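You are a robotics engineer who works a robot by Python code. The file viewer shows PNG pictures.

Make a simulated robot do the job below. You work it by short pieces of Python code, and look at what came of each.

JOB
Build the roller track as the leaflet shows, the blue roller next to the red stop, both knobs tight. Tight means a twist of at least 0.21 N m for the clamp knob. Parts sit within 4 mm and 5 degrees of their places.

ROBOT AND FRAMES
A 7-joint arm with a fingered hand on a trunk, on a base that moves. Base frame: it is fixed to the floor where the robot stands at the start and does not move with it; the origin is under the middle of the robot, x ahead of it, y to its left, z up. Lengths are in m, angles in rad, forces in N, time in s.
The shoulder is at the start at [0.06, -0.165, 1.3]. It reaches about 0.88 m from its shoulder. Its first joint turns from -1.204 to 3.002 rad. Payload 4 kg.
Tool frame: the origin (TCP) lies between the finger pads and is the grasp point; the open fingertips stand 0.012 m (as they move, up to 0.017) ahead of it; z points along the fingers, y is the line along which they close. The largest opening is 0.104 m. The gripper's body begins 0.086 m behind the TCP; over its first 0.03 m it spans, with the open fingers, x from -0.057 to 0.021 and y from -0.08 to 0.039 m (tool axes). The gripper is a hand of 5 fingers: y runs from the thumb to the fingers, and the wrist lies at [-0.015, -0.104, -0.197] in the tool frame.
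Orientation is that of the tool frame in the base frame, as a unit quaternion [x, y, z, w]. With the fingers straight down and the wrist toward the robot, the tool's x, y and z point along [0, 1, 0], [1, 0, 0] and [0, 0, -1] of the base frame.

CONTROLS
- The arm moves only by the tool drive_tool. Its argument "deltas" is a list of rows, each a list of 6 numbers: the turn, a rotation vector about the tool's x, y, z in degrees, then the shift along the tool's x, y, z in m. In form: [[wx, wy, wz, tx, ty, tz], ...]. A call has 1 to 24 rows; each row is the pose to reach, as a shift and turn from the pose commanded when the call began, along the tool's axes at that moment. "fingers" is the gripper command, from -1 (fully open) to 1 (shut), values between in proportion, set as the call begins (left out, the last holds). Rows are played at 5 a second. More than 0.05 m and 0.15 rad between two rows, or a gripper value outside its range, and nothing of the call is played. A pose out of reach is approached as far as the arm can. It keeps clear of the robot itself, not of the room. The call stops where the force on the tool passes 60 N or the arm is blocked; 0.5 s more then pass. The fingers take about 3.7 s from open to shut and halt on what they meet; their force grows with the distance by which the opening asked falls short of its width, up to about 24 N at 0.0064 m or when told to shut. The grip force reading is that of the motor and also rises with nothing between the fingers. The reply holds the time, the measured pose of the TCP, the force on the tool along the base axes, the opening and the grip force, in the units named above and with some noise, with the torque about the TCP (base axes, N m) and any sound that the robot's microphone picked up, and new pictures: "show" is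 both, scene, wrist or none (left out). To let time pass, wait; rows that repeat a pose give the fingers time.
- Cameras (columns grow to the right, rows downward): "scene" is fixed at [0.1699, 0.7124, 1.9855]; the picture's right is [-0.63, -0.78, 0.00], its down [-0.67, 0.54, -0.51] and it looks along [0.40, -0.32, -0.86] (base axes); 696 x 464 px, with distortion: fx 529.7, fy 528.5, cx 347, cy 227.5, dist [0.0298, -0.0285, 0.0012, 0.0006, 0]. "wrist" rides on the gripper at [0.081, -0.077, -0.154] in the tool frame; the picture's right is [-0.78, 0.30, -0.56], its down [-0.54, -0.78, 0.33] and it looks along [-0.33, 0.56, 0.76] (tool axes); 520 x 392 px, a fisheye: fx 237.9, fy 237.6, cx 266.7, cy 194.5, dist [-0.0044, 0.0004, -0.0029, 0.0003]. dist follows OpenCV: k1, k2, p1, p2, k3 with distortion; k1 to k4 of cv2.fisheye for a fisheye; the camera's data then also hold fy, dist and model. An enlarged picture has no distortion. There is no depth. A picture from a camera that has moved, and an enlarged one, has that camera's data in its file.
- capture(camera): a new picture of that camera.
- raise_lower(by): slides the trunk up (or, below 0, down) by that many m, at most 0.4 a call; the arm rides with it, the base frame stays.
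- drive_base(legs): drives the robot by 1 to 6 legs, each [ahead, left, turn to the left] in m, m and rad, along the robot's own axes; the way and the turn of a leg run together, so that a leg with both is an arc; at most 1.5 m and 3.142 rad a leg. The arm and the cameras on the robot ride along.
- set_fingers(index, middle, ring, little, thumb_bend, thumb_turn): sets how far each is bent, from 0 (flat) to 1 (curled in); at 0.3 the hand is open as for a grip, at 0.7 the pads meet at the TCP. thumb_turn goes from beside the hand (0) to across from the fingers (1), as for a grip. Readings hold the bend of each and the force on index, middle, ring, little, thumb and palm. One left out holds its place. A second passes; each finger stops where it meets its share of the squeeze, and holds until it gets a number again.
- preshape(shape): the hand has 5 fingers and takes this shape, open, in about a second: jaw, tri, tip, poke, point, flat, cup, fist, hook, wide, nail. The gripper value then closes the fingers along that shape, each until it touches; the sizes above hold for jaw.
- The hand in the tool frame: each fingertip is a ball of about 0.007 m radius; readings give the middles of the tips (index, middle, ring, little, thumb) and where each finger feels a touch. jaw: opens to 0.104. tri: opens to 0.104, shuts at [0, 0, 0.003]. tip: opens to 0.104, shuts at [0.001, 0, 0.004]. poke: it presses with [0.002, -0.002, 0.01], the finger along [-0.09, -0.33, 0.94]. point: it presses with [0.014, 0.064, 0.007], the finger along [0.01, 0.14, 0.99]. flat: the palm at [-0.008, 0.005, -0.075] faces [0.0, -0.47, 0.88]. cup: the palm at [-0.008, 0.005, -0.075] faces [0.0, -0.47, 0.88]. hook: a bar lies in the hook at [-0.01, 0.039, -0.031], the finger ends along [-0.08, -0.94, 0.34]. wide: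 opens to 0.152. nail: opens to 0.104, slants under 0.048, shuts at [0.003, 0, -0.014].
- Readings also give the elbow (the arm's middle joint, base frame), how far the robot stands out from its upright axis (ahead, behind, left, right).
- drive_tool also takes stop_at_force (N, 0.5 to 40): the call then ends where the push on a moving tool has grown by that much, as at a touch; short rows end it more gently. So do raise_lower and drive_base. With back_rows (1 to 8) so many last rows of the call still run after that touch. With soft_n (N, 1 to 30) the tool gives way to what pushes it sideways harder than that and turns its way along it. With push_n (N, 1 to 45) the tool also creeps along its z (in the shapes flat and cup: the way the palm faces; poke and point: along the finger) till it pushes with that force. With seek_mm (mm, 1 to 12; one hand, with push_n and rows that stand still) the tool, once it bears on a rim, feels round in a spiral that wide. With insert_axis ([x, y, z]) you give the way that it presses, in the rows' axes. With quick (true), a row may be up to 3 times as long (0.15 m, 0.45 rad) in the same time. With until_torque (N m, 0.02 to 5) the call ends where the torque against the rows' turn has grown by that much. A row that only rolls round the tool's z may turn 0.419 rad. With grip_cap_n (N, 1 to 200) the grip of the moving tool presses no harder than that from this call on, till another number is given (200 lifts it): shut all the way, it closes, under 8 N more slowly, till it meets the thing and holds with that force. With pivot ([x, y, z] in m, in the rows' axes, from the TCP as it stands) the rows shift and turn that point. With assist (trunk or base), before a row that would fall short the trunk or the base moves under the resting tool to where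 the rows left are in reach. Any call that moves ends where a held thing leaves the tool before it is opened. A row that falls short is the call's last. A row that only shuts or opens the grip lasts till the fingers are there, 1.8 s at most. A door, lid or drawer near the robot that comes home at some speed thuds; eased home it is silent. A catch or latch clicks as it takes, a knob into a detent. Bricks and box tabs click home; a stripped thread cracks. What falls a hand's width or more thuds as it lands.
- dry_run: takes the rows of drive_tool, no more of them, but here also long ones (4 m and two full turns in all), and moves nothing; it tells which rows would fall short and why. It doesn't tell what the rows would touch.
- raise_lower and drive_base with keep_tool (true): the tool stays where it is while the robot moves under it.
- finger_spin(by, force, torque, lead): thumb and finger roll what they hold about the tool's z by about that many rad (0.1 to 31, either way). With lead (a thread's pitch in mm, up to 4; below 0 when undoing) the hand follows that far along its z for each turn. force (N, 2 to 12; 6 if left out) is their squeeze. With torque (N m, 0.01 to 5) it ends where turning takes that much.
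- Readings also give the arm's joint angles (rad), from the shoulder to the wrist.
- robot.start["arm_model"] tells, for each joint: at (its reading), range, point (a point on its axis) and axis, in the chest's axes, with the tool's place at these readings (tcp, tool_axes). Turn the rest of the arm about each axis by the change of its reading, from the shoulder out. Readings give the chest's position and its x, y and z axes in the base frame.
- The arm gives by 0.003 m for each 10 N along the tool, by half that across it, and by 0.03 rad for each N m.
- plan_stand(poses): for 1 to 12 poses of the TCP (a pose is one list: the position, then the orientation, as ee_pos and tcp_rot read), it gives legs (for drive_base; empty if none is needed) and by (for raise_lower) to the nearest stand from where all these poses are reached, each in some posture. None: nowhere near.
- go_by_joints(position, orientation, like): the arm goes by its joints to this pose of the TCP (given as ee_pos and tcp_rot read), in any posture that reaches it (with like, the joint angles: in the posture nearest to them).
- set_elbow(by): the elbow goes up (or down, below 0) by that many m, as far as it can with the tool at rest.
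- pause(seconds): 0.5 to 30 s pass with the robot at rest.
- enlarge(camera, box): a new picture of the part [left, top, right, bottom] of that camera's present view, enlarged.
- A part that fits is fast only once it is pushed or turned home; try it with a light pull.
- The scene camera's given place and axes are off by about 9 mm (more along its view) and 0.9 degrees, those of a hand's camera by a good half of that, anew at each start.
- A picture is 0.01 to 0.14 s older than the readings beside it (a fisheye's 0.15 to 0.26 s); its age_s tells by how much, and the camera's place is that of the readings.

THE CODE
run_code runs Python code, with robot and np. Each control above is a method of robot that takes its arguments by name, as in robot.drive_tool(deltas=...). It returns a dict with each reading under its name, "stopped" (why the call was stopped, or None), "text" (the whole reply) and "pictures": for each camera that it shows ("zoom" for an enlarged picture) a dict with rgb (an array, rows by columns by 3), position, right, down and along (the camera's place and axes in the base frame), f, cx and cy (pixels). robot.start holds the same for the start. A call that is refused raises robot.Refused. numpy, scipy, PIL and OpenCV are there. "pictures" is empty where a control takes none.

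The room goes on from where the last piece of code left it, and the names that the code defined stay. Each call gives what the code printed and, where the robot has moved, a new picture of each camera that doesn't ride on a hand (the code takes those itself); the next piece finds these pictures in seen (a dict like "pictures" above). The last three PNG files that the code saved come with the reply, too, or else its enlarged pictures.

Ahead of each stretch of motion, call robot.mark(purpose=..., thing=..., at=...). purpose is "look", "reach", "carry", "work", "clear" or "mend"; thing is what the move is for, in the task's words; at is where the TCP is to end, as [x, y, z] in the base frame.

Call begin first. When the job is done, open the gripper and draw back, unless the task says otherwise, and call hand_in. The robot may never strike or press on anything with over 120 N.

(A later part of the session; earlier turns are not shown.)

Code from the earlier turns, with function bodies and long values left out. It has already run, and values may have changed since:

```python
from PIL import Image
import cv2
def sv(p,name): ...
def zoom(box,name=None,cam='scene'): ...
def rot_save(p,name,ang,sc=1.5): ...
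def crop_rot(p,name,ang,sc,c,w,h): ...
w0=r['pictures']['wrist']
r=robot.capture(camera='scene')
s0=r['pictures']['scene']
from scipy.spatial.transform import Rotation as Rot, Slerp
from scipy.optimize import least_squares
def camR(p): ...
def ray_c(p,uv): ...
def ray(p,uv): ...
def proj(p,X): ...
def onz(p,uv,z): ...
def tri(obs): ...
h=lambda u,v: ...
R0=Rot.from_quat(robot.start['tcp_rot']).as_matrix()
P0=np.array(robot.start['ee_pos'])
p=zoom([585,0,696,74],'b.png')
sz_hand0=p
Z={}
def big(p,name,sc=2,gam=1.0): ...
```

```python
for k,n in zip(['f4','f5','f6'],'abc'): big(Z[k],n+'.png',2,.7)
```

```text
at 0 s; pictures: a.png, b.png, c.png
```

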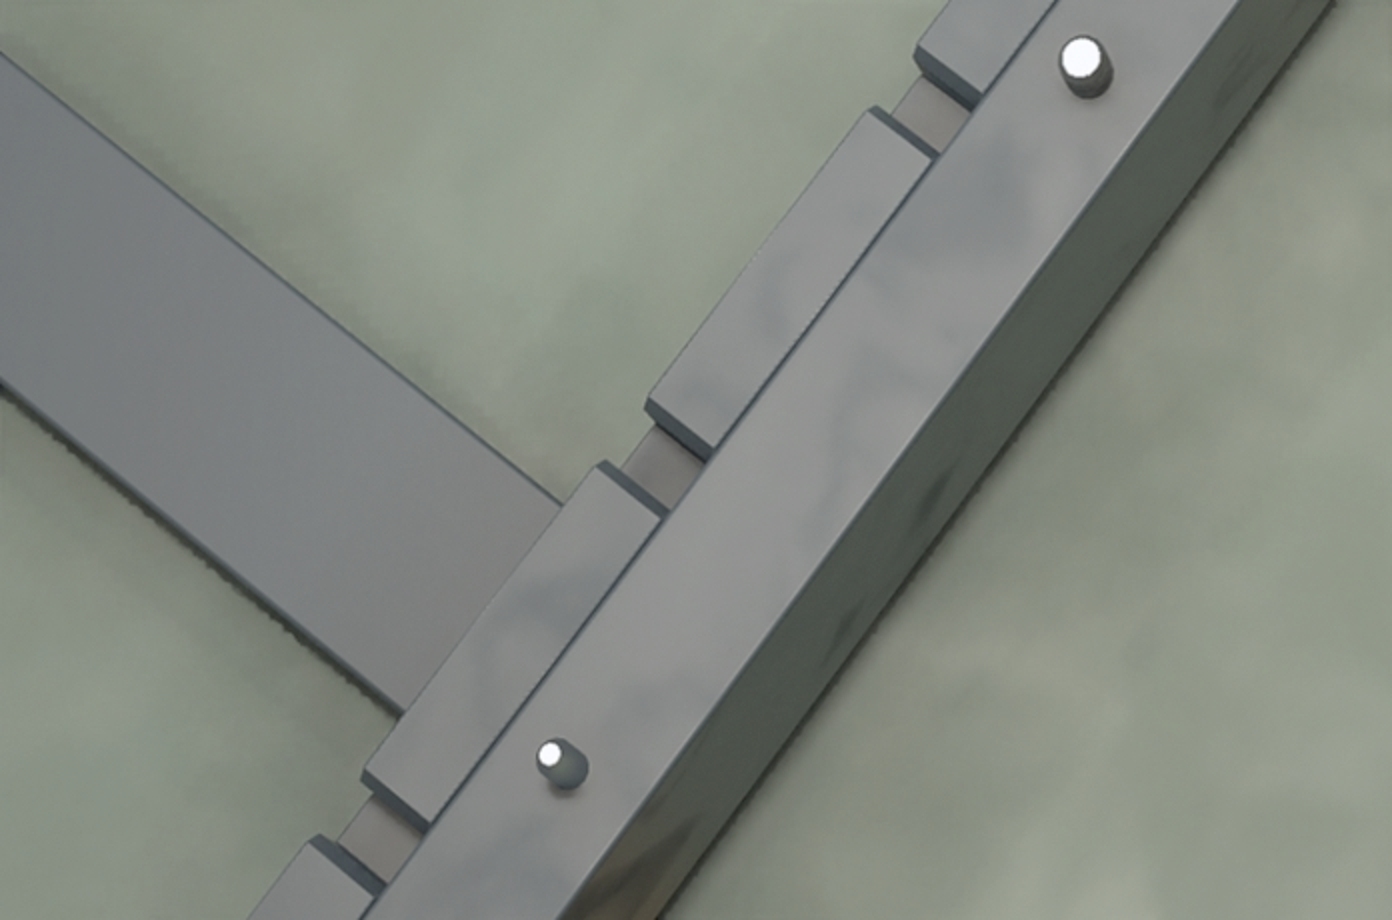

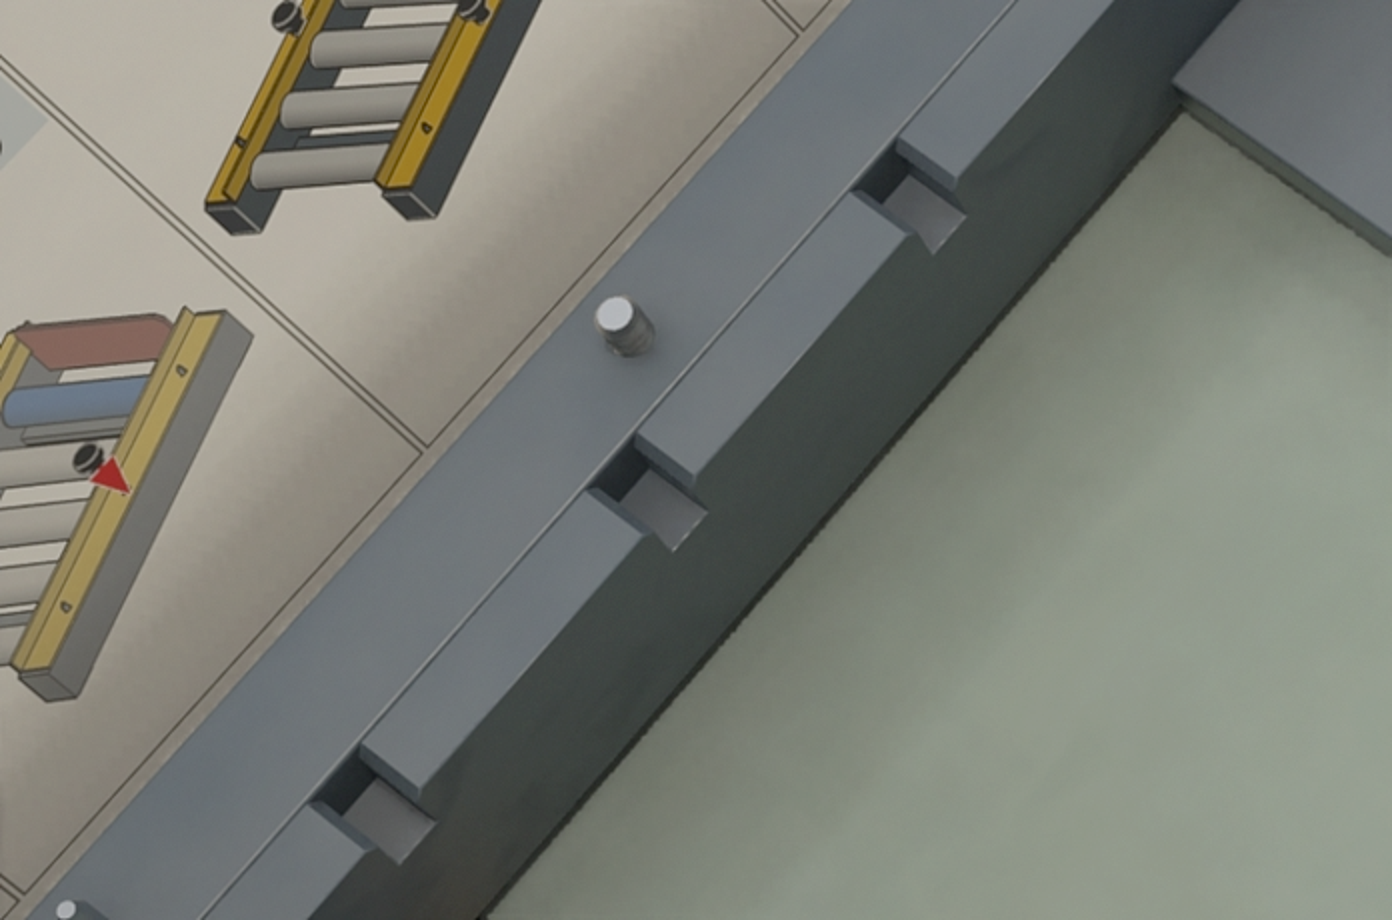

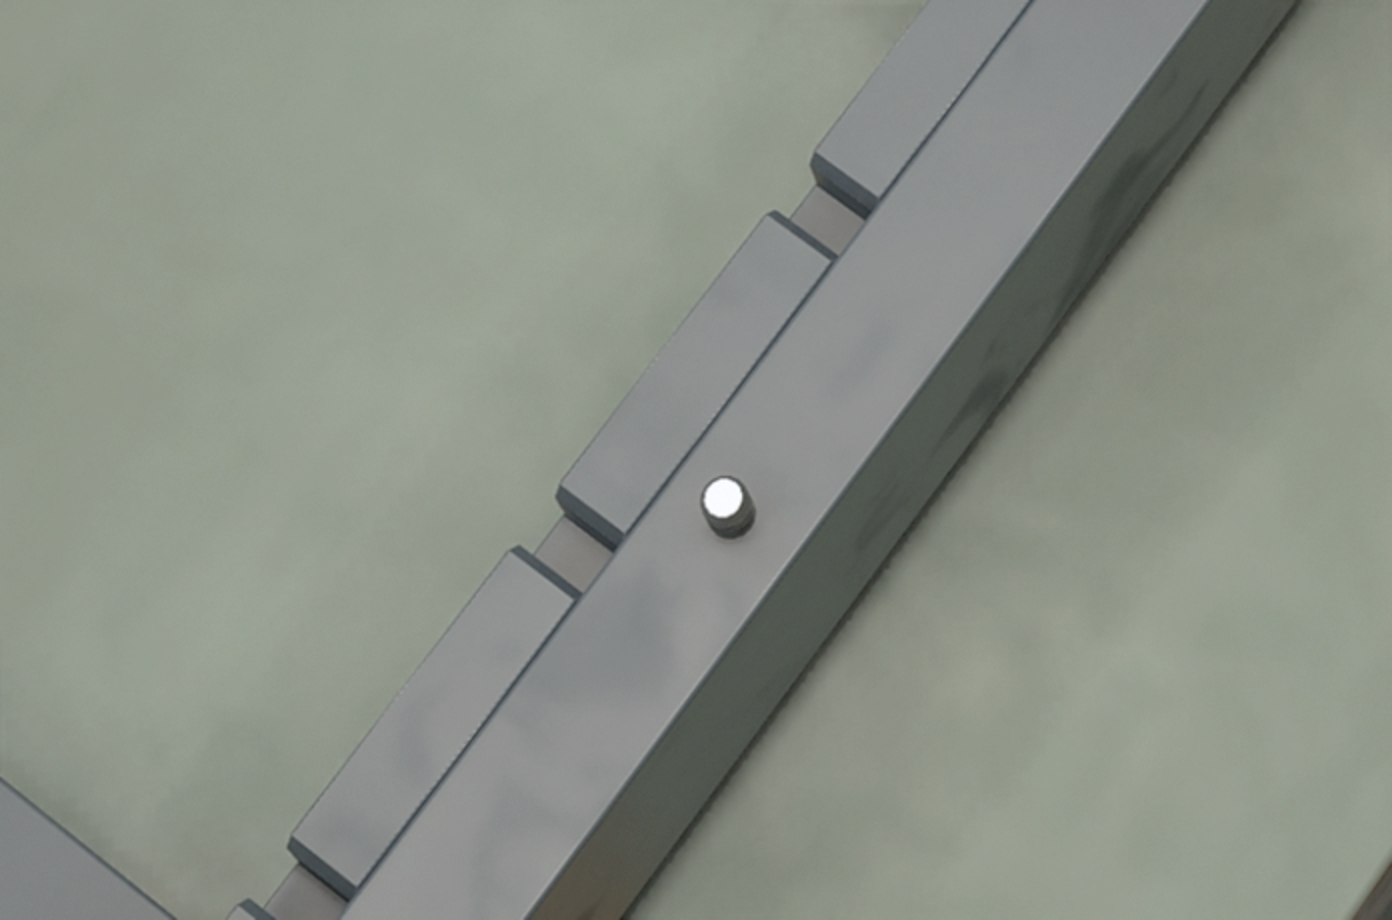

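```python
for k,n in zip(['t1','t2','t3'],'abc'): big(Z[k],n+'.png',2,.7)
```

```text
at 0 s; pictures: a.png, b.png, c.png
```

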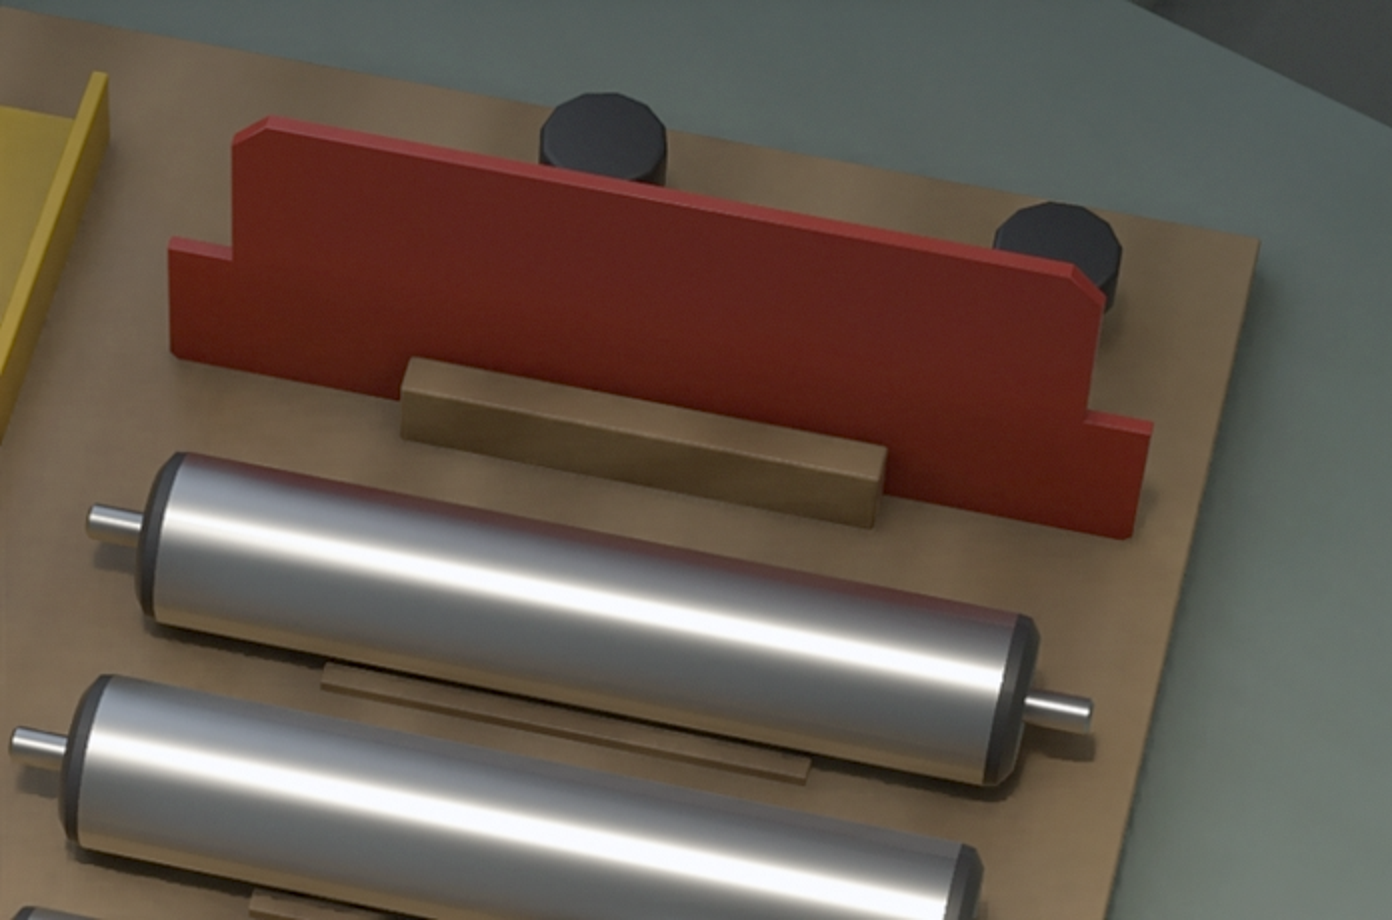

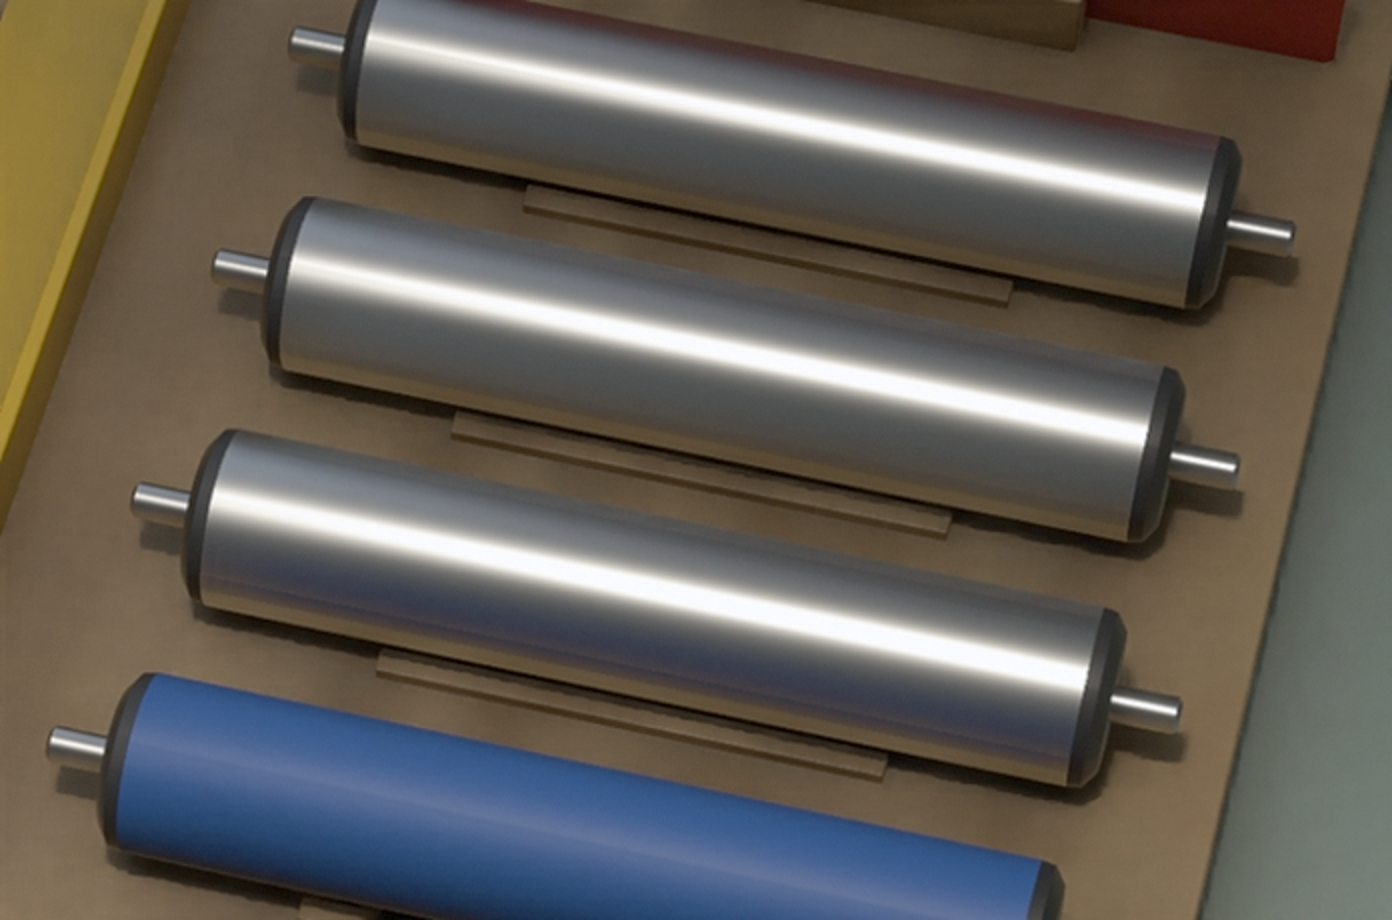

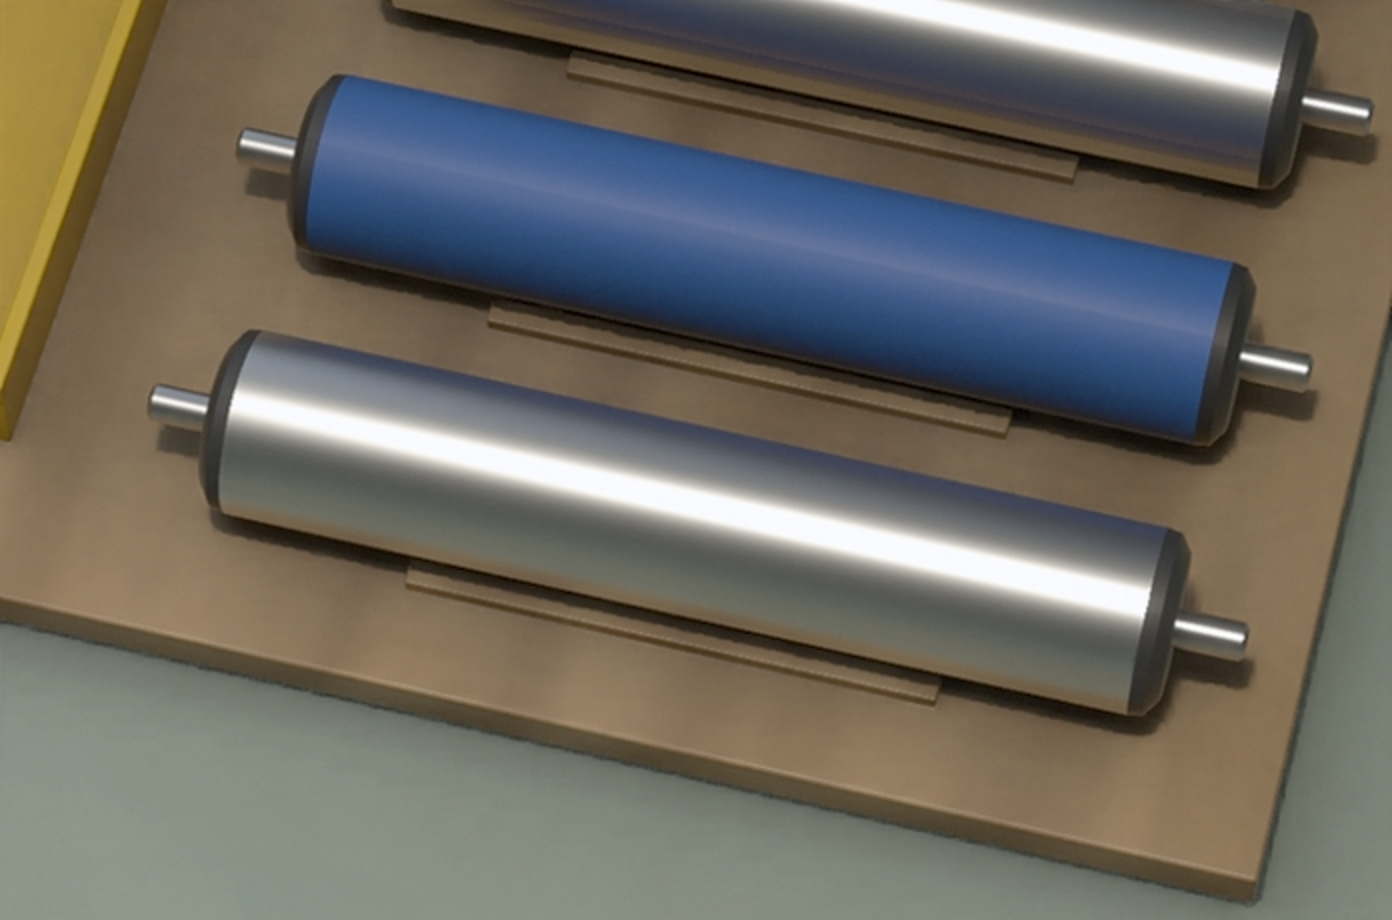

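```python
for k,n in zip(['t4','t5'],'ab'): big(Z[k],n+'.png',2,.7)
import time
```

```text
at 0 s; pictures: a.png, b.png
```

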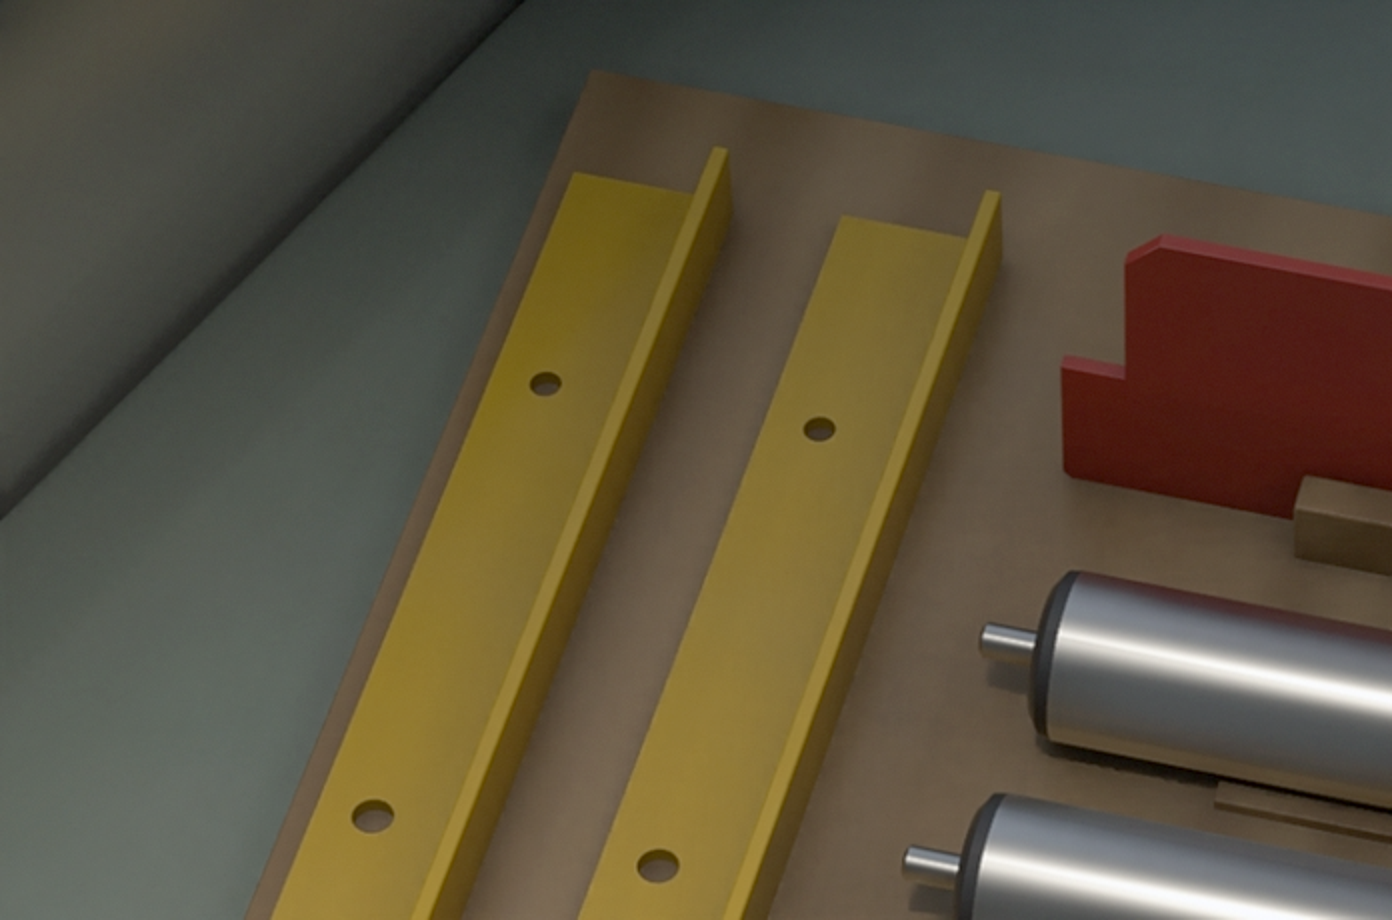

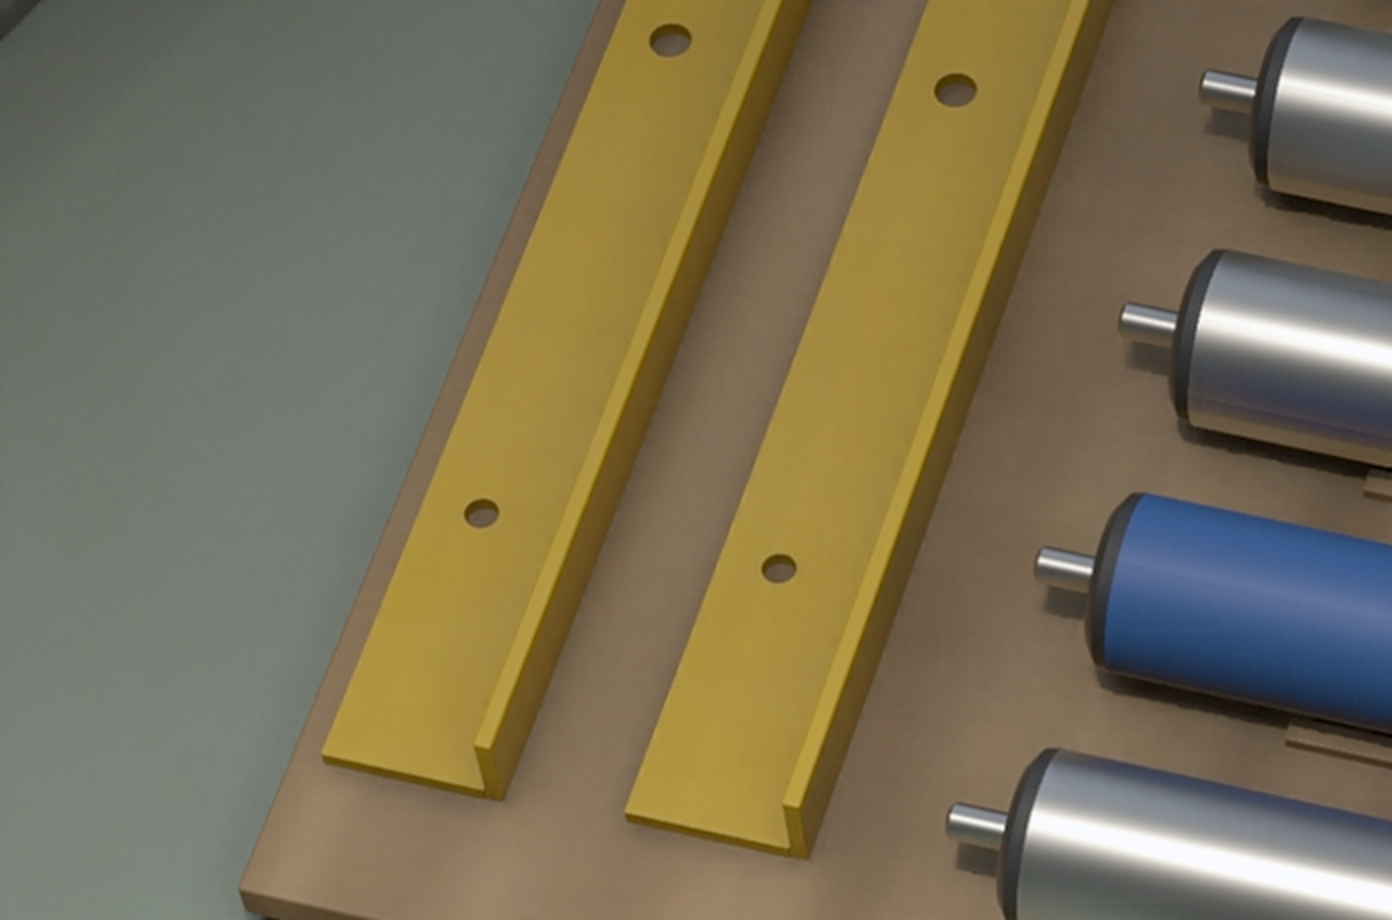

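```python
# parametric model + bundle adjustment
PR=dict(  # value, prior sigma
 sx=(0,.006),sy=(0,.006),sz=(0,.01),srx=(0,.012),sry=(0,.012),srz=(0,.012),
 wx=(0,.004),wy=(0,.004),wz=(0,.005),wrx=(0,.007),wry=(0,.007),wrz=(0,.007),
 zt=(.86,1),fx=(.574,1),fy=(.688,1),fa=(np.radians(-74),1),fh=(.05,1),L=(.2,1),a=(.1,1),b=(.115,1),c=(.14,1),
 u0=(-.15,1),pitch=(.07,1),sw=(.0075,1),us=(.178,1),ssw=(.005,1),up=(.13,1),vp=(.126,1),hp=(.015,1),hs=(.012,1),
 tx=(.81,1),ty=(.175,1),ta=(np.radians(37),1),th=(.01,1),tw=(.19,1),tl=(.23,1))
def FW(q,u,v,z=0):
    c,s=np.cos(q['fa']),np.sin(q['fa']); return np.array([q['fx']+c*u-s*v,q['fy']+s*u+c*v,q['zt']+q['fh']+z])
def TW(q,u,v,z=0):
    c,s=np.cos(q['ta']),np.sin(q['ta']); return np.array([q['tx']+c*u-s*v,q['ty']+s*u+c*v,q['zt']+q['th']+z])
def PT(q,n):
    k=n[0]
    if k=='cor': _,e,sd,w,low=n; return FW(q,e*q['L'],sd*q[w],-q['fh'] if low else 0)
    if k=='slot': _,i,e,sd,w=n; return FW(q,(q['u0']+(i-1)*q['pitch']+e*q['sw']) if i<6 else q['us']+e*q['ssw'],sd*q[w])
    if k=='pin': _,e,sd=n; return FW(q,e*q['up'],sd*q['vp'],q['hp'])
    if k=='stud': return FW(q,0,n[1]*q['vp'],q['hs'])
    if k=='tray': _,e,f,low=n; return TW(q,e*q['tw'],f*q['tl'],-q['th'] if low else 0)
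    if k=='free': return np.array([q[n[1]+'_x'],q[n[1]+'_y'],q[n[1]+'_z']])
    if k=='ontable': return np.array([q[n[1]+'_x'],q[n[1]+'_y'],q['zt']])
    if k=='fix': return np.array(n[1])
    if k=='hand': return n[2]+n[3]@np.array([q[n[1]+'_x'],q[n[1]+'_y'],q[n[1]+'_z']])
def is_scene(p): return abs(p['position'][2]-1.9855)<1e-3
def cor(p,q=None):
    q=q or Q; k='s' if is_scene(p) else 'w'
    R=camR(p); d=dict(p); d['position']=np.array(p['position'])+R@np.array([q[k+'x'],q[k+'y'],q[k+'z']])
    R2=R@Rot.from_rotvec([q[k+'rx'],q[k+'ry'],q[k+'rz']]).as_matrix()
    v=p.get('view')
    if v and v+'x' in q:
        d['position']=d['position']+np.array([q[v+'x'],q[v+'y'],q[v+'z']]); R2=Rot.from_rotvec([q[v+'rx'],q[v+'ry'],q[v+'rz']]).as_matrix()@R2
    d['right'],d['down'],d['along']=R2.T; return d
OBS=[]
def ob(p,n,uv,sig=1.0,sc=2): OBS.append((p,n,(np.array(uv)+.5)/sc-.5,sig))
def slot(p,i,sd,m1,m0,i1,i0):
    for e,w,uv in [(1,'b',m1),(-1,'b',m0),(1,'a',i1),(-1,'a',i0)]:
        if uv: ob(p,('slot',i,e,sd,w),uv)
p=Z['f1']; ob(p,('cor',1,1,'c',0),(899,85)); ob(p,('cor',1,1,'a',0),(1058,189)); ob(p,('cor',1,1,'a',1),(1101,313),2); ob(p,('pin',1,1),(687,350),.5)
slot(p,5,1,(735,449),(687,503),(794,488),(745,543)); slot(p,4,1,(484,731),(437,786),(543,773),(494,828)); slot(p,6,1,(932,226),(897,263),(991,264),(955,302))
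p=Z['f2']; ob(p,('cor',-1,1,'c',0),(95,646)); ob(p,('cor',-1,1,'a',0),(258,787)); ob(p,('cor',-1,1,'a',1),(377,855),2); ob(p,('pin',-1,1),(420,319),.5)
slot(p,1,1,(426,480),(371,541),(487,528),(429,592)); slot(p,2,1,(716,150),(663,209),(776,195),(722,257))
p=Z['f3']; ob(p,('cor',1,-1,'a',0),(957,95)); ob(p,('cor',1,-1,'c',0),(1134,215)); ob(p,('cor',1,-1,'c',1),(1142,323),2); ob(p,('pin',1,-1),(838,456),.5)
slot(p,6,-1,(955,224),(922,267),(891,182),(860,224)); slot(p,5,-1,(764,475),(718,537),(701,430),(655,492)); slot(p,4,-1,(523,795),(474,858),(459,746),(411,809))
p=Z['f4']; ob(p,('stud',-1),(1081,57),.5); ob(p,('pin',-1,-1),(549,754),.5)
slot(p,3,-1,(983,93),(932,161),(919,44),(869,110)); slot(p,2,-1,(714,449),(661,519),(650,397),(597,465)); slot(p,1,-1,(429,823),(373,898),(365,768),(309,841))
ob(Z['f5'],('stud',1),(616,314),.5)
ob(Z['t1'],('tray',-1,-1,0),(1260,239)); ob(Z['t3'],('tray',-1,1,0),(1256,882)); ob(Z['t3'],('tray',-1,1,1),(1251,903),2); ob(Z['t5'],('tray',1,1,0),(240,888)); ob(Z['t5'],('tray',1,1,1),(246,910),2); ob(Z['t4'],('tray',1,-1,0),(591,71))
ob(w0,('tray',-1,-1,0),(294,186),.8); ob(w0,('tray',1,-1,0),(319,29),.8)
def addfree(n,X,s=1):
    for a,x in zip('xyz',X): PR[n+'_'+a]=(x,s)
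addfree('k1',[.8,-.065,.896]); addfree('k2',[.896,-.011,.896]); addfree('tc',[.584,-.236,.86])
ob(Z['t1'],('free','k1'),(1058,250),1.5); ob(Z['t1'],('free','k2'),(603,139),1.5); ob(w0,('free','k1'),(266,139),.8); ob(w0,('free','k2'),(284,88),.8)
ob(s0,('ontable','tc'),(1047,291),.7); ob(w0,('ontable','tc'),(259,381),.8)
ft=P0+np.array(robot.start['fingertips'])@R0.T
ob(sz_hand0,('fix',ft[0]),(117,239),8,1); ob(sz_hand0,('fix',ft[4]),(405,398),8,1)
Q={k:v[0] for k,v in PR.items()}
def solve(verbose=True):
    global Q,COV,KEYS
    keys=list(PR); x0=np.array([Q.get(k,PR[k][0]) for k in keys]); m=np.array([PR[k][0] for k in keys]); s=np.array([PR[k][1] for k in keys])
    groups={}
    for i,o in enumerate(OBS): groups.setdefault(id(o[0]),[]).append(i)
    def f(x):
        q=dict(zip(keys,x)); out=np.zeros((len(OBS),2))
        for g in groups.values():
            c=cor(OBS[g[0]][0],q); out[g]=(proj(c,[PT(q,OBS[i][1]) for i in g])-np.array([OBS[i][2] for i in g]))/np.array([OBS[i][3] for i in g])[:,None]
        return np.r_[out.ravel(),(x-m)/s]
    r=least_squares(f,x0,x_scale=.01,loss='soft_l1',f_scale=2.); Q=dict(zip(keys,r.x)); COV=np.linalg.inv(r.jac.T@r.jac); KEYS=keys
    res=r.fun[:2*len(OBS)].reshape(-1,2); print('rms',np.sqrt((res**2).mean()))
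    for i,(o,e) in enumerate(zip(OBS,res)):
        if np.linalg.norm(e)>3: print(' big',i,o[1][:2] if o[1][0]=='hand' else o[1],e*o[3])
    if verbose: print(', '.join('%s %.4f(%.1f)'%(k,Q[k],1000*np.sqrt(COV[i,i])) for i,k in enumerate(keys) if not k.startswith('V')))
solve()
```

```text
rms 0.4867538213514322
sx -0.0001(5.2), sy 0.0020(3.9), sz 0.0021(7.8), srx -0.0049(1.2), sry -0.0081(2.7), srz 0.0225(4.3), wx -0.0009(3.4), wy -0.0010(3.2), wz 0.0015(4.6), wrx 0.0012(5.5), wry -0.0018(6.5), wrz -0.0018(5.5), zt 0.8437(6.5), fx 0.5857(5.4), fy 0.7011(6.4), fa -1.3092(4.8), fh 0.0557(1.2), L 0.2022(1.7), a 0.1016(0.9), b 0.1158(1.0), c 0.1413(1.2), u0 -0.1569(1.3), pitch 0.0689(0.6), sw 0.0066(0.1), us 0.1774(1.5), ssw 0.0049(0.1), up 0.1317(1.1), vp 0.1285(1.1), hp 0.0168(0.3), hs 0.0128(0.4), tx 0.8155(4.7), ty 0.1813(4.4), ta 0.6173(4.9), th 0.0094(1.3), tw 0.1918(1.6), tl 0.2319(2.0), k1_x 0.8034(4.4), k1_y -0.0582(4.4), k1_z 0.8849(6.2), k2_x 0.8974(5.2), k2_y -0.0034(4.6), k2_z 0.8830(6.5), tc_x 0.5867(3.2), tc_y -0.2307(4.7), tc_z 0.8600(1000.0)
at 0 s; pictures: none, as the robot has not moved
```

```python
PR['up']=(.13,.0006); solve()
def toT(X):
    c,s=np.cos(Q['ta']),np.sin(Q['ta']); d=np.array(X)-TW(Q,0,0); return np.array([c*d[0]+s*d[1],-s*d[0]+c*d[1],d[2]])
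def toF(X):
    c,s=np.cos(Q['fa']),np.sin(Q['fa']); d=np.array(X)-FW(Q,0,0); return np.array([c*d[0]+s*d[1],-s*d[0]+c*d[1],d[2]])
def mT(p,uv,z): return toT(onz(cor(p),h(*uv),Q['zt']+Q['th']+z))
for n,k,a,b in [('R1','t3',(149,401),(1248,640)),('R2','t3',(238,145),(1312,370)),('R3','t2',(132,501),(1181,714)),('R4','t2',(212,266),(1240,468)),('R5','t1',(87,521),(1092,714))]:
    A=mT(Z[k],a,.019); B=mT(Z[k],b,.019); print(n,A,B,(A+B)/2,np.linalg.norm(A-B))
# roller diameter
o,d1=ray(cor(Z['t3']),h(700,426)); o,d2=ray(cor(Z['t3']),h(660,609)); X=onz(cor(Z['t3']),h(680,517),Q['zt']+.029); print('dia',np.linalg.norm(d1-d2)*np.linalg.norm(X-o))
print('stop bottom',mT(Z['t1'],(178,359),0),mT(Z['t1'],(1125,539),0))
for z in (.035,.04,.075,.08,.085): print(z,mT(Z['t1'],(168,251),z),mT(Z['t1'],(1150,436),z),mT(Z['t1'],(266,129),z),mT(Z['t1'],(1071,277),z),mT(Z['t1'],(269,116),z))
for k,uv in [('t4',(545,384)),('t4',(372,816)),('t5',(481,513)),('t4',(819,429)),('t4',(658,866)),('t5',(779,568)),('t5',(323,756)),('t5',(484,790)),('t5',(626,813)),('t5',(789,848)),('t4',(574,173)),('t4',(842,216)),('t5',(762,568)),('t5',(797,568)),('t5',(934,90)),('t5',(977,90))]: print('rail',uv,mT(Z[k],uv,.003))
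for z in (.02,.022,.025): print(z,mT(Z['t5'],(784,805),z),mT(Z['t5'],(801,808),z),mT(Z['t4'],(987,190),z),mT(Z['t4'],(1001,193),z))
print(mT(Z['t5'],(808,859),0),mT(Z['t5'],(791,856),0))
print(toT(PT(Q,('free','k1'))),toT(PT(Q,('free','k2'))), mT(Z['t1'],(540,139),.03)-mT(Z['t1'],(667,139),.03))
for n,a in [('tbl near R',(1047,291)),('tbl near L',(621,926)),('tbl far R',(676,114)),('tbl far L',(18,764)),('leaflet bl',(196,830))]: print(n,onz(cor(s0),h(*a),Q['zt']),toF(onz(cor(s0),h(*a),Q['zt'])))
for z in (.15,.2,.25,.3): print('leaflet top',z,toF(onz(cor(s0),h(307,338),Q['zt']+z)))
print('leaflet br',toF(onz(cor(Z['f1']),h(775,217),Q['zt']+.01)))
zoom([480,330,696,464],'a.png'); p=zoom([330,150,560,464]); big(p,'b.png',1.5,.5)
```

```text
rms 0.4856780976134357
sx 0.0023(5.1), sy -0.0004(3.6), sz 0.0094(6.1), srx -0.0048(1.2), sry -0.0073(2.7), srz 0.0233(4.3), wx -0.0022(3.4), wy -0.0022(3.1), wz 0.0000(4.4), wrx 0.0024(5.5), wry -0.0039(6.6), wrz -0.0007(5.4), zt 0.8500(4.6), fx 0.5844(5.3), fy 0.6950(5.0), fa -1.3102(4.8), fh 0.0553(1.1), L 0.2002(0.9), a 0.1005(0.5), b 0.1146(0.5), c 0.1399(0.7), u0 -0.1553(0.7), pitch 0.0682(0.3), sw 0.0065(0.1), us 0.1756(0.8), ssw 0.0049(0.1), up 0.1304(0.6), vp 0.1272(0.6), hp 0.0167(0.3), hs 0.0127(0.4), tx 0.8115(3.7), ty 0.1801(4.4), ta 0.6163(4.9), th 0.0092(1.2), tw 0.1899(0.9), tl 0.2297(1.1), k1_x 0.7995(3.3), k1_y -0.0574(4.4), k1_z 0.8904(4.6), k2_x 0.8926(3.8), k2_y -0.0030(4.6), k2_z 0.8887(4.9), tc_x 0.5847(2.8), tc_y -0.2281(4.4), tc_z 0.8600(1000.0)
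R1 [0.0488 0.1882 0.019 ] [-0.1782  0.1875  0.019 ] [-0.0647  0.1879  0.019 ] 0.227016092353841
R2 [0.0486 0.1242 0.019 ] [-0.1782  0.1231  0.019 ] [-0.0648  0.1236  0.019 ] 0.22682591056003104
R3 [0.0484 0.0607 0.019 ] [-0.1782  0.0596  0.019 ] [-0.0649  0.0601  0.019 ] 0.2266535413660317
R4 [ 0.0486 -0.0038  0.019 ] [-0.1783 -0.0052  0.019 ] [-0.0649 -0.0045  0.019 ] 0.22696346674449908
R5 [ 0.0485 -0.0677  0.019 ] [-0.1782 -0.0687  0.019 ] [-0.0648 -0.0682  0.019 ] 0.22665771579850416
dia 0.037539184852844104
stop bottom [ 0.0452 -0.1339 -0.    ] [-0.1756 -0.1343 -0.    ]
0.035 [ 0.0473 -0.1348  0.035 ] [-0.177 -0.135  0.035] [ 0.0349 -0.1758  0.035 ] [-0.1516 -0.1762  0.035 ] [ 0.0352 -0.1798  0.035 ]
0.04 [ 0.0461 -0.1305  0.04  ] [-0.1772 -0.1307  0.04  ] [ 0.0337 -0.1713  0.04  ] [-0.1519 -0.1717  0.04  ] [ 0.034  -0.1753  0.04  ]
0.075 [ 0.0375 -0.1003  0.075 ] [-0.1785 -0.1005  0.075 ] [ 0.0256 -0.1398  0.075 ] [-0.154  -0.1402  0.075 ] [ 0.0259 -0.1436  0.075 ]
0.08 [ 0.0363 -0.096   0.08  ] [-0.1786 -0.0962  0.08  ] [ 0.0244 -0.1353  0.08  ] [-0.1543 -0.1357  0.08  ] [ 0.0247 -0.1391  0.08  ]
0.085 [ 0.0351 -0.0917  0.085 ] [-0.1788 -0.0919  0.085 ] [ 0.0233 -0.1308  0.085 ] [-0.1546 -0.1312  0.085 ] [ 0.0236 -0.1346  0.085 ]
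rail (545, 384) [ 0.1704 -0.1294  0.003 ]
rail (372, 816) [0.1706 0.0008 0.003 ]
rail (481, 513) [0.1705 0.1311 0.003 ]
rail (819, 429) [ 0.1048 -0.1316  0.003 ]
rail (658, 866) [ 0.1047 -0.0014  0.003 ]
rail (779, 568) [0.1048 0.1289 0.003 ]
rail (323, 756) [0.1829 0.1967 0.003 ]
rail (484, 790) [0.1477 0.1963 0.003 ]
rail (626, 813) [0.1173 0.1944 0.003 ]
rail (789, 848) [0.0821 0.1941 0.003 ]
rail (574, 173) [ 0.1832 -0.1942  0.003 ]
rail (842, 216) [ 0.1175 -0.1963  0.003 ]
rail (762, 568) [0.1082 0.1297 0.003 ]
rail (797, 568) [0.1011 0.1279 0.003 ]
rail (934, 90) [ 0.1093 -0.0003  0.003 ]
rail (977, 90) [ 0.1001 -0.0026  0.003 ]
0.02 [0.0816 0.1938 0.02  ] [0.078  0.1937 0.02  ] [ 0.0818 -0.1971  0.02  ] [ 0.0783 -0.197   0.02  ]
0.022 [0.081  0.1949 0.022 ] [0.0775 0.1948 0.022 ] [ 0.0812 -0.1953  0.022 ] [ 0.0778 -0.1952  0.022 ]
0.025 [0.0802 0.1966 0.025 ] [0.0767 0.1964 0.025 ] [ 0.0804 -0.1926  0.025 ] [ 0.077  -0.1925  0.025 ]
[ 0.0783  0.194  -0.    ] [ 0.0819  0.1942 -0.    ]
[-0.1471 -0.1868  0.0312] [-0.0397 -0.1962  0.0295] [0.0282 0.007  0.    ]
tbl near R [ 0.5856 -0.2275  0.85  ] [ 0.8917 -0.2365 -0.0553]
tbl near L [0.3321 0.6945 0.85  ] [-0.0645 -0.2439 -0.0553]
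tbl far R [ 1.1781 -0.0678  0.85  ] [ 0.8901  0.3771 -0.0553]
tbl far L [0.8692 1.0871 0.85  ] [-0.3054  0.3763 -0.0553]
leaflet bl [0.6845 0.9726 0.85  ] [-0.2424  0.1683 -0.0553]
leaflet top 0.15 [0.2166 0.4101 0.0947]
leaflet top 0.2 [0.1995 0.3689 0.1447]
leaflet top 0.25 [0.1824 0.3278 0.1947]
leaflet top 0.3 [0.1653 0.2866 0.2447]
leaflet br [ 0.1767  0.1633 -0.0453]
at 0 s; pictures: a.png, b.png
```

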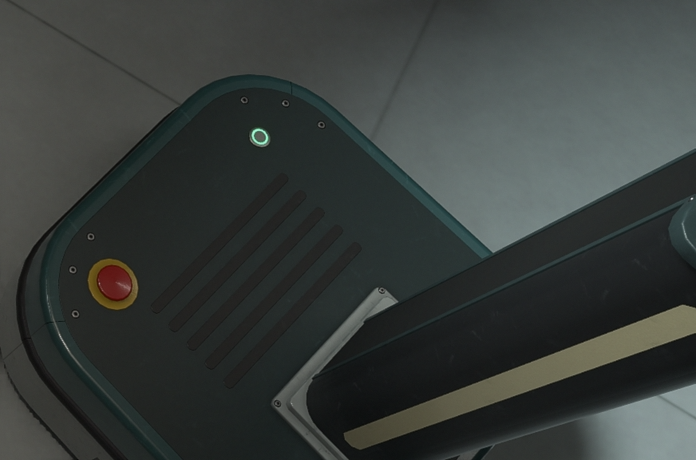

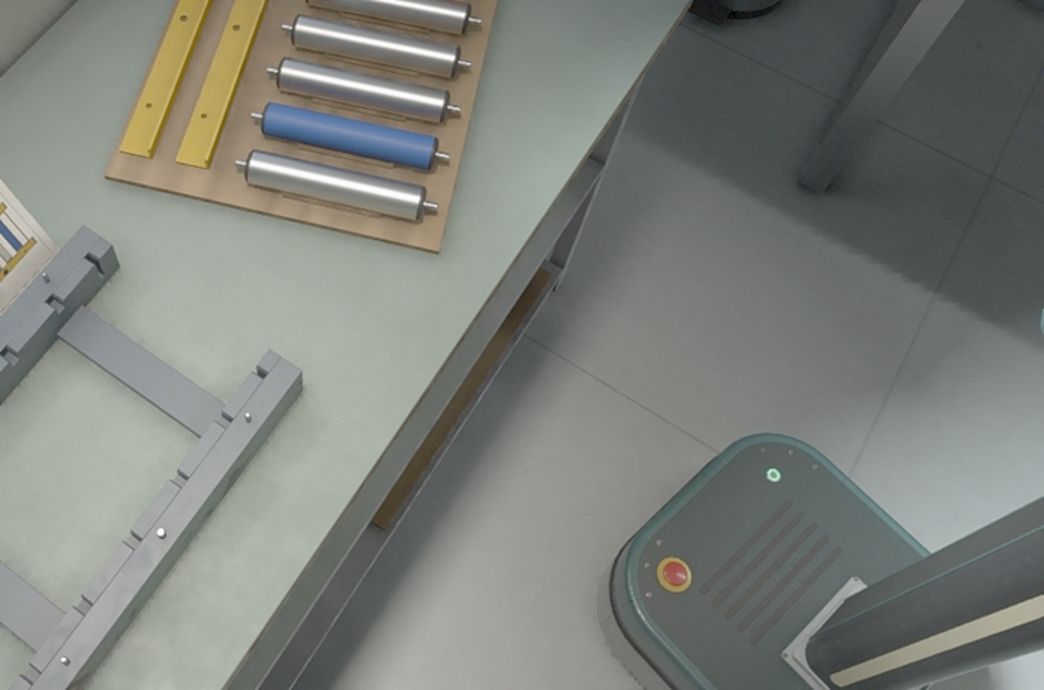

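```python
AM=robot.start['arm_model']; A_at=np.array(AM['at']); A_rng=np.array(AM['range']); A_pt=np.array(AM['point']); A_ax=np.array(AM['axis']); A_ax/=np.linalg.norm(A_ax,axis=1)[:,None]
A_tcp=np.array(AM['tcp']); A_R=np.array(AM['tool_axes']).T
def rod(a,t):
    K=np.array([[0,-a[2],a[1]],[a[2],0,-a[0]],[-a[1],a[0],0]]); return np.eye(3)+np.sin(t)*K+(1-np.cos(t))*K@K
def fk(qj):
    R=np.eye(3); t=np.zeros(3); pts=[];axs=[]
    for i in range(7):
        pts.append(R@A_pt[i]+t); axs.append(R@A_ax[i]); Ri=rod(A_ax[i],qj[i]-A_at[i]); t=t+R@(A_pt[i]-Ri@A_pt[i]); R=R@Ri
    return R@A_tcp+t,R@A_R,np.array(pts),np.array(axs)
def Rdown(phi):
    c,s=np.cos(np.radians(phi)),np.sin(np.radians(phi)); return np.array([[-s,c,0],[c,s,0],[0,0,-1.]]).T
def ik(P,R,q0,it=60):
    qj=q0.copy(); mid=A_rng.mean(1); wid=(A_rng[:,1]-A_rng[:,0])/2
    for k in range(it):
        p,r,pts,axs=fk(qj); e=np.r_[P-p,.3*Rot.from_matrix(R@r.T).as_rotvec()]
        J=np.r_[np.cross(axs,p-pts).T,.3*axs.T]; Ji=J.T@np.linalg.inv(J@J.T+1e-4*np.eye(6))
        dq=Ji@e+(np.eye(7)-Ji@J)@(-((qj-mid)/wid)**5*.5)*(k<it-8)
        dq*=min(1,.3/np.abs(dq).max()); qj=np.clip(qj+dq,A_rng[:,0],A_rng[:,1])
    return qj,np.linalg.norm(e)
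def to_chest(P,R,st):
    x,y,hd,z=st; Rz=rod([0,0,1],hd); return Rz.T@(np.array(P)-[x,y,z]),Rz.T@R
TA=np.degrees(Q['ta']); FA=np.degrees(Q['fa'])+90; print(TA,FA)
poses={'R1':(TW(Q,-.065,.188,.019),TA+90),'R3':(TW(Q,-.065,.06,.019),TA+90),'R5':(TW(Q,-.065,-.068,.019),TA+90),'stop':(TW(Q,-.065,-.136,.065),TA+90),'S1':(FW(Q,-.155,0,0),FA+90),'S2':(FW(Q,-.087,0,0),FA+90),'S5':(FW(Q,.117,0,0),FA+90),
'railfar':(TW(Q,.146,0,.015),TA),'railnear':(TW(Q,.08,0,.015),TA),'Pfar':(FW(Q,0,.102,.015),FA),'Pnear':(FW(Q,0,-.102,.015),FA+180),'k2':(TW(Q,-.04,-.196,.025),TA),'Kfar':(FW(Q,0,.127,.03),FA+45)}
nn=np.array([np.cos(np.radians(15.2)),np.sin(np.radians(15.2))]); tt=np.array([-nn[1],nn[0]]); print('edge n',nn@[.5856,-.2275],nn@[.3321,.6945])
for hd,n0 in [(15,.235),(45,.185),(75,.185),(90,.20),(105,.235)]:
  for t0 in (0,.1,.2,.3,.4):
    b=n0*nn+t0*tt; st=(b[0],b[1],np.radians(hd),1.25); out=[]
    for k,(P,ph) in poses.items():
        Pc,Rc=to_chest(P,Rdown(ph),st); w=Pc+Rc@[-.015,-.104,-.197]; out.append('%s %.2f'%(k,np.linalg.norm(w-A_pt[1])))
    print(hd,t0,' '.join(out))
pl=[list(P)+list(Rot.from_matrix(Rdown(ph)).as_quat()) for k,(P,ph) in poses.items() if k!='S2']
r=robot.plan_stand(poses=pl); print(r['text'])
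r=robot.plan_stand(poses=pl[:6]); print(r['text'])
```

```text
35.31369958571495 14.93273414771673
edge n 0.5054656210221888 0.5025723623803352
15 0 R1 0.53 R3 0.54 R5 0.58 stop 0.60 S1 0.88 S2 0.82 S5 0.67 railfar 0.62 railnear 0.56 Pfar 0.81 Pnear 0.84 k2 0.52 Kfar 0.80
15 0.1 R1 0.50 R3 0.54 R5 0.60 stop 0.63 S1 0.80 S2 0.75 S5 0.61 railfar 0.61 railnear 0.55 Pfar 0.73 Pnear 0.76 k2 0.55 Kfar 0.72
15 0.2 R1 0.49 R3 0.55 R5 0.63 stop 0.67 S1 0.72 S2 0.67 S5 0.55 railfar 0.61 railnear 0.56 Pfar 0.66 Pnear 0.68 k2 0.60 Kfar 0.66
15 0.3 R1 0.51 R3 0.59 R5 0.68 stop 0.72 S1 0.65 S2 0.61 S5 0.52 railfar 0.64 railnear 0.59 Pfar 0.59 Pnear 0.62 k2 0.66 Kfar 0.61
15 0.4 R1 0.54 R3 0.63 R5 0.74 stop 0.79 S1 0.59 S2 0.56 S5 0.49 railfar 0.67 railnear 0.63 Pfar 0.54 Pnear 0.56 k2 0.73 Kfar 0.56
45 0 R1 0.49 R3 0.51 R5 0.57 stop 0.59 S1 0.83 S2 0.77 S5 0.62 railfar 0.59 railnear 0.53 Pfar 0.76 Pnear 0.79 k2 0.51 Kfar 0.74
45 0.1 R1 0.47 R3 0.52 R5 0.59 stop 0.63 S1 0.75 S2 0.69 S5 0.56 railfar 0.59 railnear 0.53 Pfar 0.68 Pnear 0.71 k2 0.56 Kfar 0.67
45 0.2 R1 0.48 R3 0.55 R5 0.64 stop 0.68 S1 0.67 S2 0.62 S5 0.51 railfar 0.60 railnear 0.55 Pfar 0.61 Pnear 0.63 k2 0.61 Kfar 0.61
45 0.3 R1 0.50 R3 0.59 R5 0.69 stop 0.74 S1 0.60 S2 0.56 S5 0.48 railfar 0.63 railnear 0.59 Pfar 0.55 Pnear 0.57 k2 0.68 Kfar 0.56
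45 0.4 R1 0.54 R3 0.64 R5 0.75 stop 0.80 S1 0.55 S2 0.52 S5 0.47 railfar 0.67 railnear 0.64 Pfar 0.50 Pnear 0.51 k2 0.75 Kfar 0.53
75 0 R1 0.44 R3 0.48 R5 0.55 stop 0.59 S1 0.74 S2 0.69 S5 0.54 railfar 0.55 railnear 0.50 Pfar 0.67 Pnear 0.70 k2 0.52 Kfar 0.66
75 0.1 R1 0.44 R3 0.51 R5 0.59 stop 0.64 S1 0.66 S2 0.61 S5 0.49 railfar 0.56 railnear 0.51 Pfar 0.60 Pnear 0.62 k2 0.57 Kfar 0.60
75 0.2 R1 0.46 R3 0.55 R5 0.65 stop 0.70 S1 0.59 S2 0.55 S5 0.45 railfar 0.59 railnear 0.55 Pfar 0.53 Pnear 0.55 k2 0.64 Kfar 0.54
75 0.3 R1 0.50 R3 0.60 R5 0.71 stop 0.76 S1 0.53 S2 0.49 S5 0.43 railfar 0.63 railnear 0.59 Pfar 0.47 Pnear 0.49 k2 0.71 Kfar 0.50
75 0.4 R1 0.56 R3 0.67 R5 0.78 stop 0.84 S1 0.48 S2 0.45 S5 0.44 railfar 0.69 railnear 0.66 Pfar 0.43 Pnear 0.45 k2 0.79 Kfar 0.48
90 0 R1 0.42 R3 0.48 R5 0.56 stop 0.59 S1 0.70 S2 0.64 S5 0.50 railfar 0.54 railnear 0.48 Pfar 0.63 Pnear 0.66 k2 0.53 Kfar 0.62
90 0.1 R1 0.43 R3 0.51 R5 0.60 stop 0.65 S1 0.62 S2 0.57 S5 0.46 railfar 0.56 railnear 0.51 Pfar 0.56 Pnear 0.58 k2 0.59 Kfar 0.56
90 0.2 R1 0.46 R3 0.56 R5 0.66 stop 0.71 S1 0.55 S2 0.51 S5 0.43 railfar 0.59 railnear 0.55 Pfar 0.49 Pnear 0.51 k2 0.66 Kfar 0.51
90 0.3 R1 0.51 R3 0.62 R5 0.73 stop 0.79 S1 0.49 S2 0.46 S5 0.42 railfar 0.64 railnear 0.61 Pfar 0.44 Pnear 0.46 k2 0.74 Kfar 0.47
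90 0.4 R1 0.58 R3 0.69 R5 0.81 stop 0.86 S1 0.45 S2 0.43 S5 0.43 railfar 0.70 railnear 0.67 Pfar 0.41 Pnear 0.42 k2 0.82 Kfar 0.46
105 0 R1 0.40 R3 0.47 R5 0.55 stop 0.59 S1 0.65 S2 0.59 S5 0.46 railfar 0.52 railnear 0.47 Pfar 0.58 Pnear 0.61 k2 0.53 Kfar 0.57
105 0.1 R1 0.42 R3 0.51 R5 0.61 stop 0.66 S1 0.57 S2 0.52 S5 0.42 railfar 0.55 railnear 0.50 Pfar 0.51 Pnear 0.53 k2 0.60 Kfar 0.51
105 0.2 R1 0.46 R3 0.57 R5 0.68 stop 0.73 S1 0.50 S2 0.46 S5 0.40 railfar 0.59 railnear 0.56 Pfar 0.45 Pnear 0.47 k2 0.68 Kfar 0.47
105 0.3 R1 0.52 R3 0.63 R5 0.75 stop 0.80 S1 0.45 S2 0.42 S5 0.40 railfar 0.65 railnear 0.62 Pfar 0.40 Pnear 0.42 k2 0.76 Kfar 0.44
105 0.4 R1 0.59 R3 0.71 R5 0.83 stop 0.89 S1 0.41 S2 0.40 S5 0.43 railfar 0.71 railnear 0.69 Pfar 0.38 Pnear 0.38 k2 0.85 Kfar 0.43
legs: [[0.225, 0.15, 0.0], [0.0, 0.0, 1.571]]
by: -0.2
legs: [[0.225, 0.15, 0.0], [0.0, 0.0, 1.571]]
by: -0.2
at 0 s; pictures: scene
```

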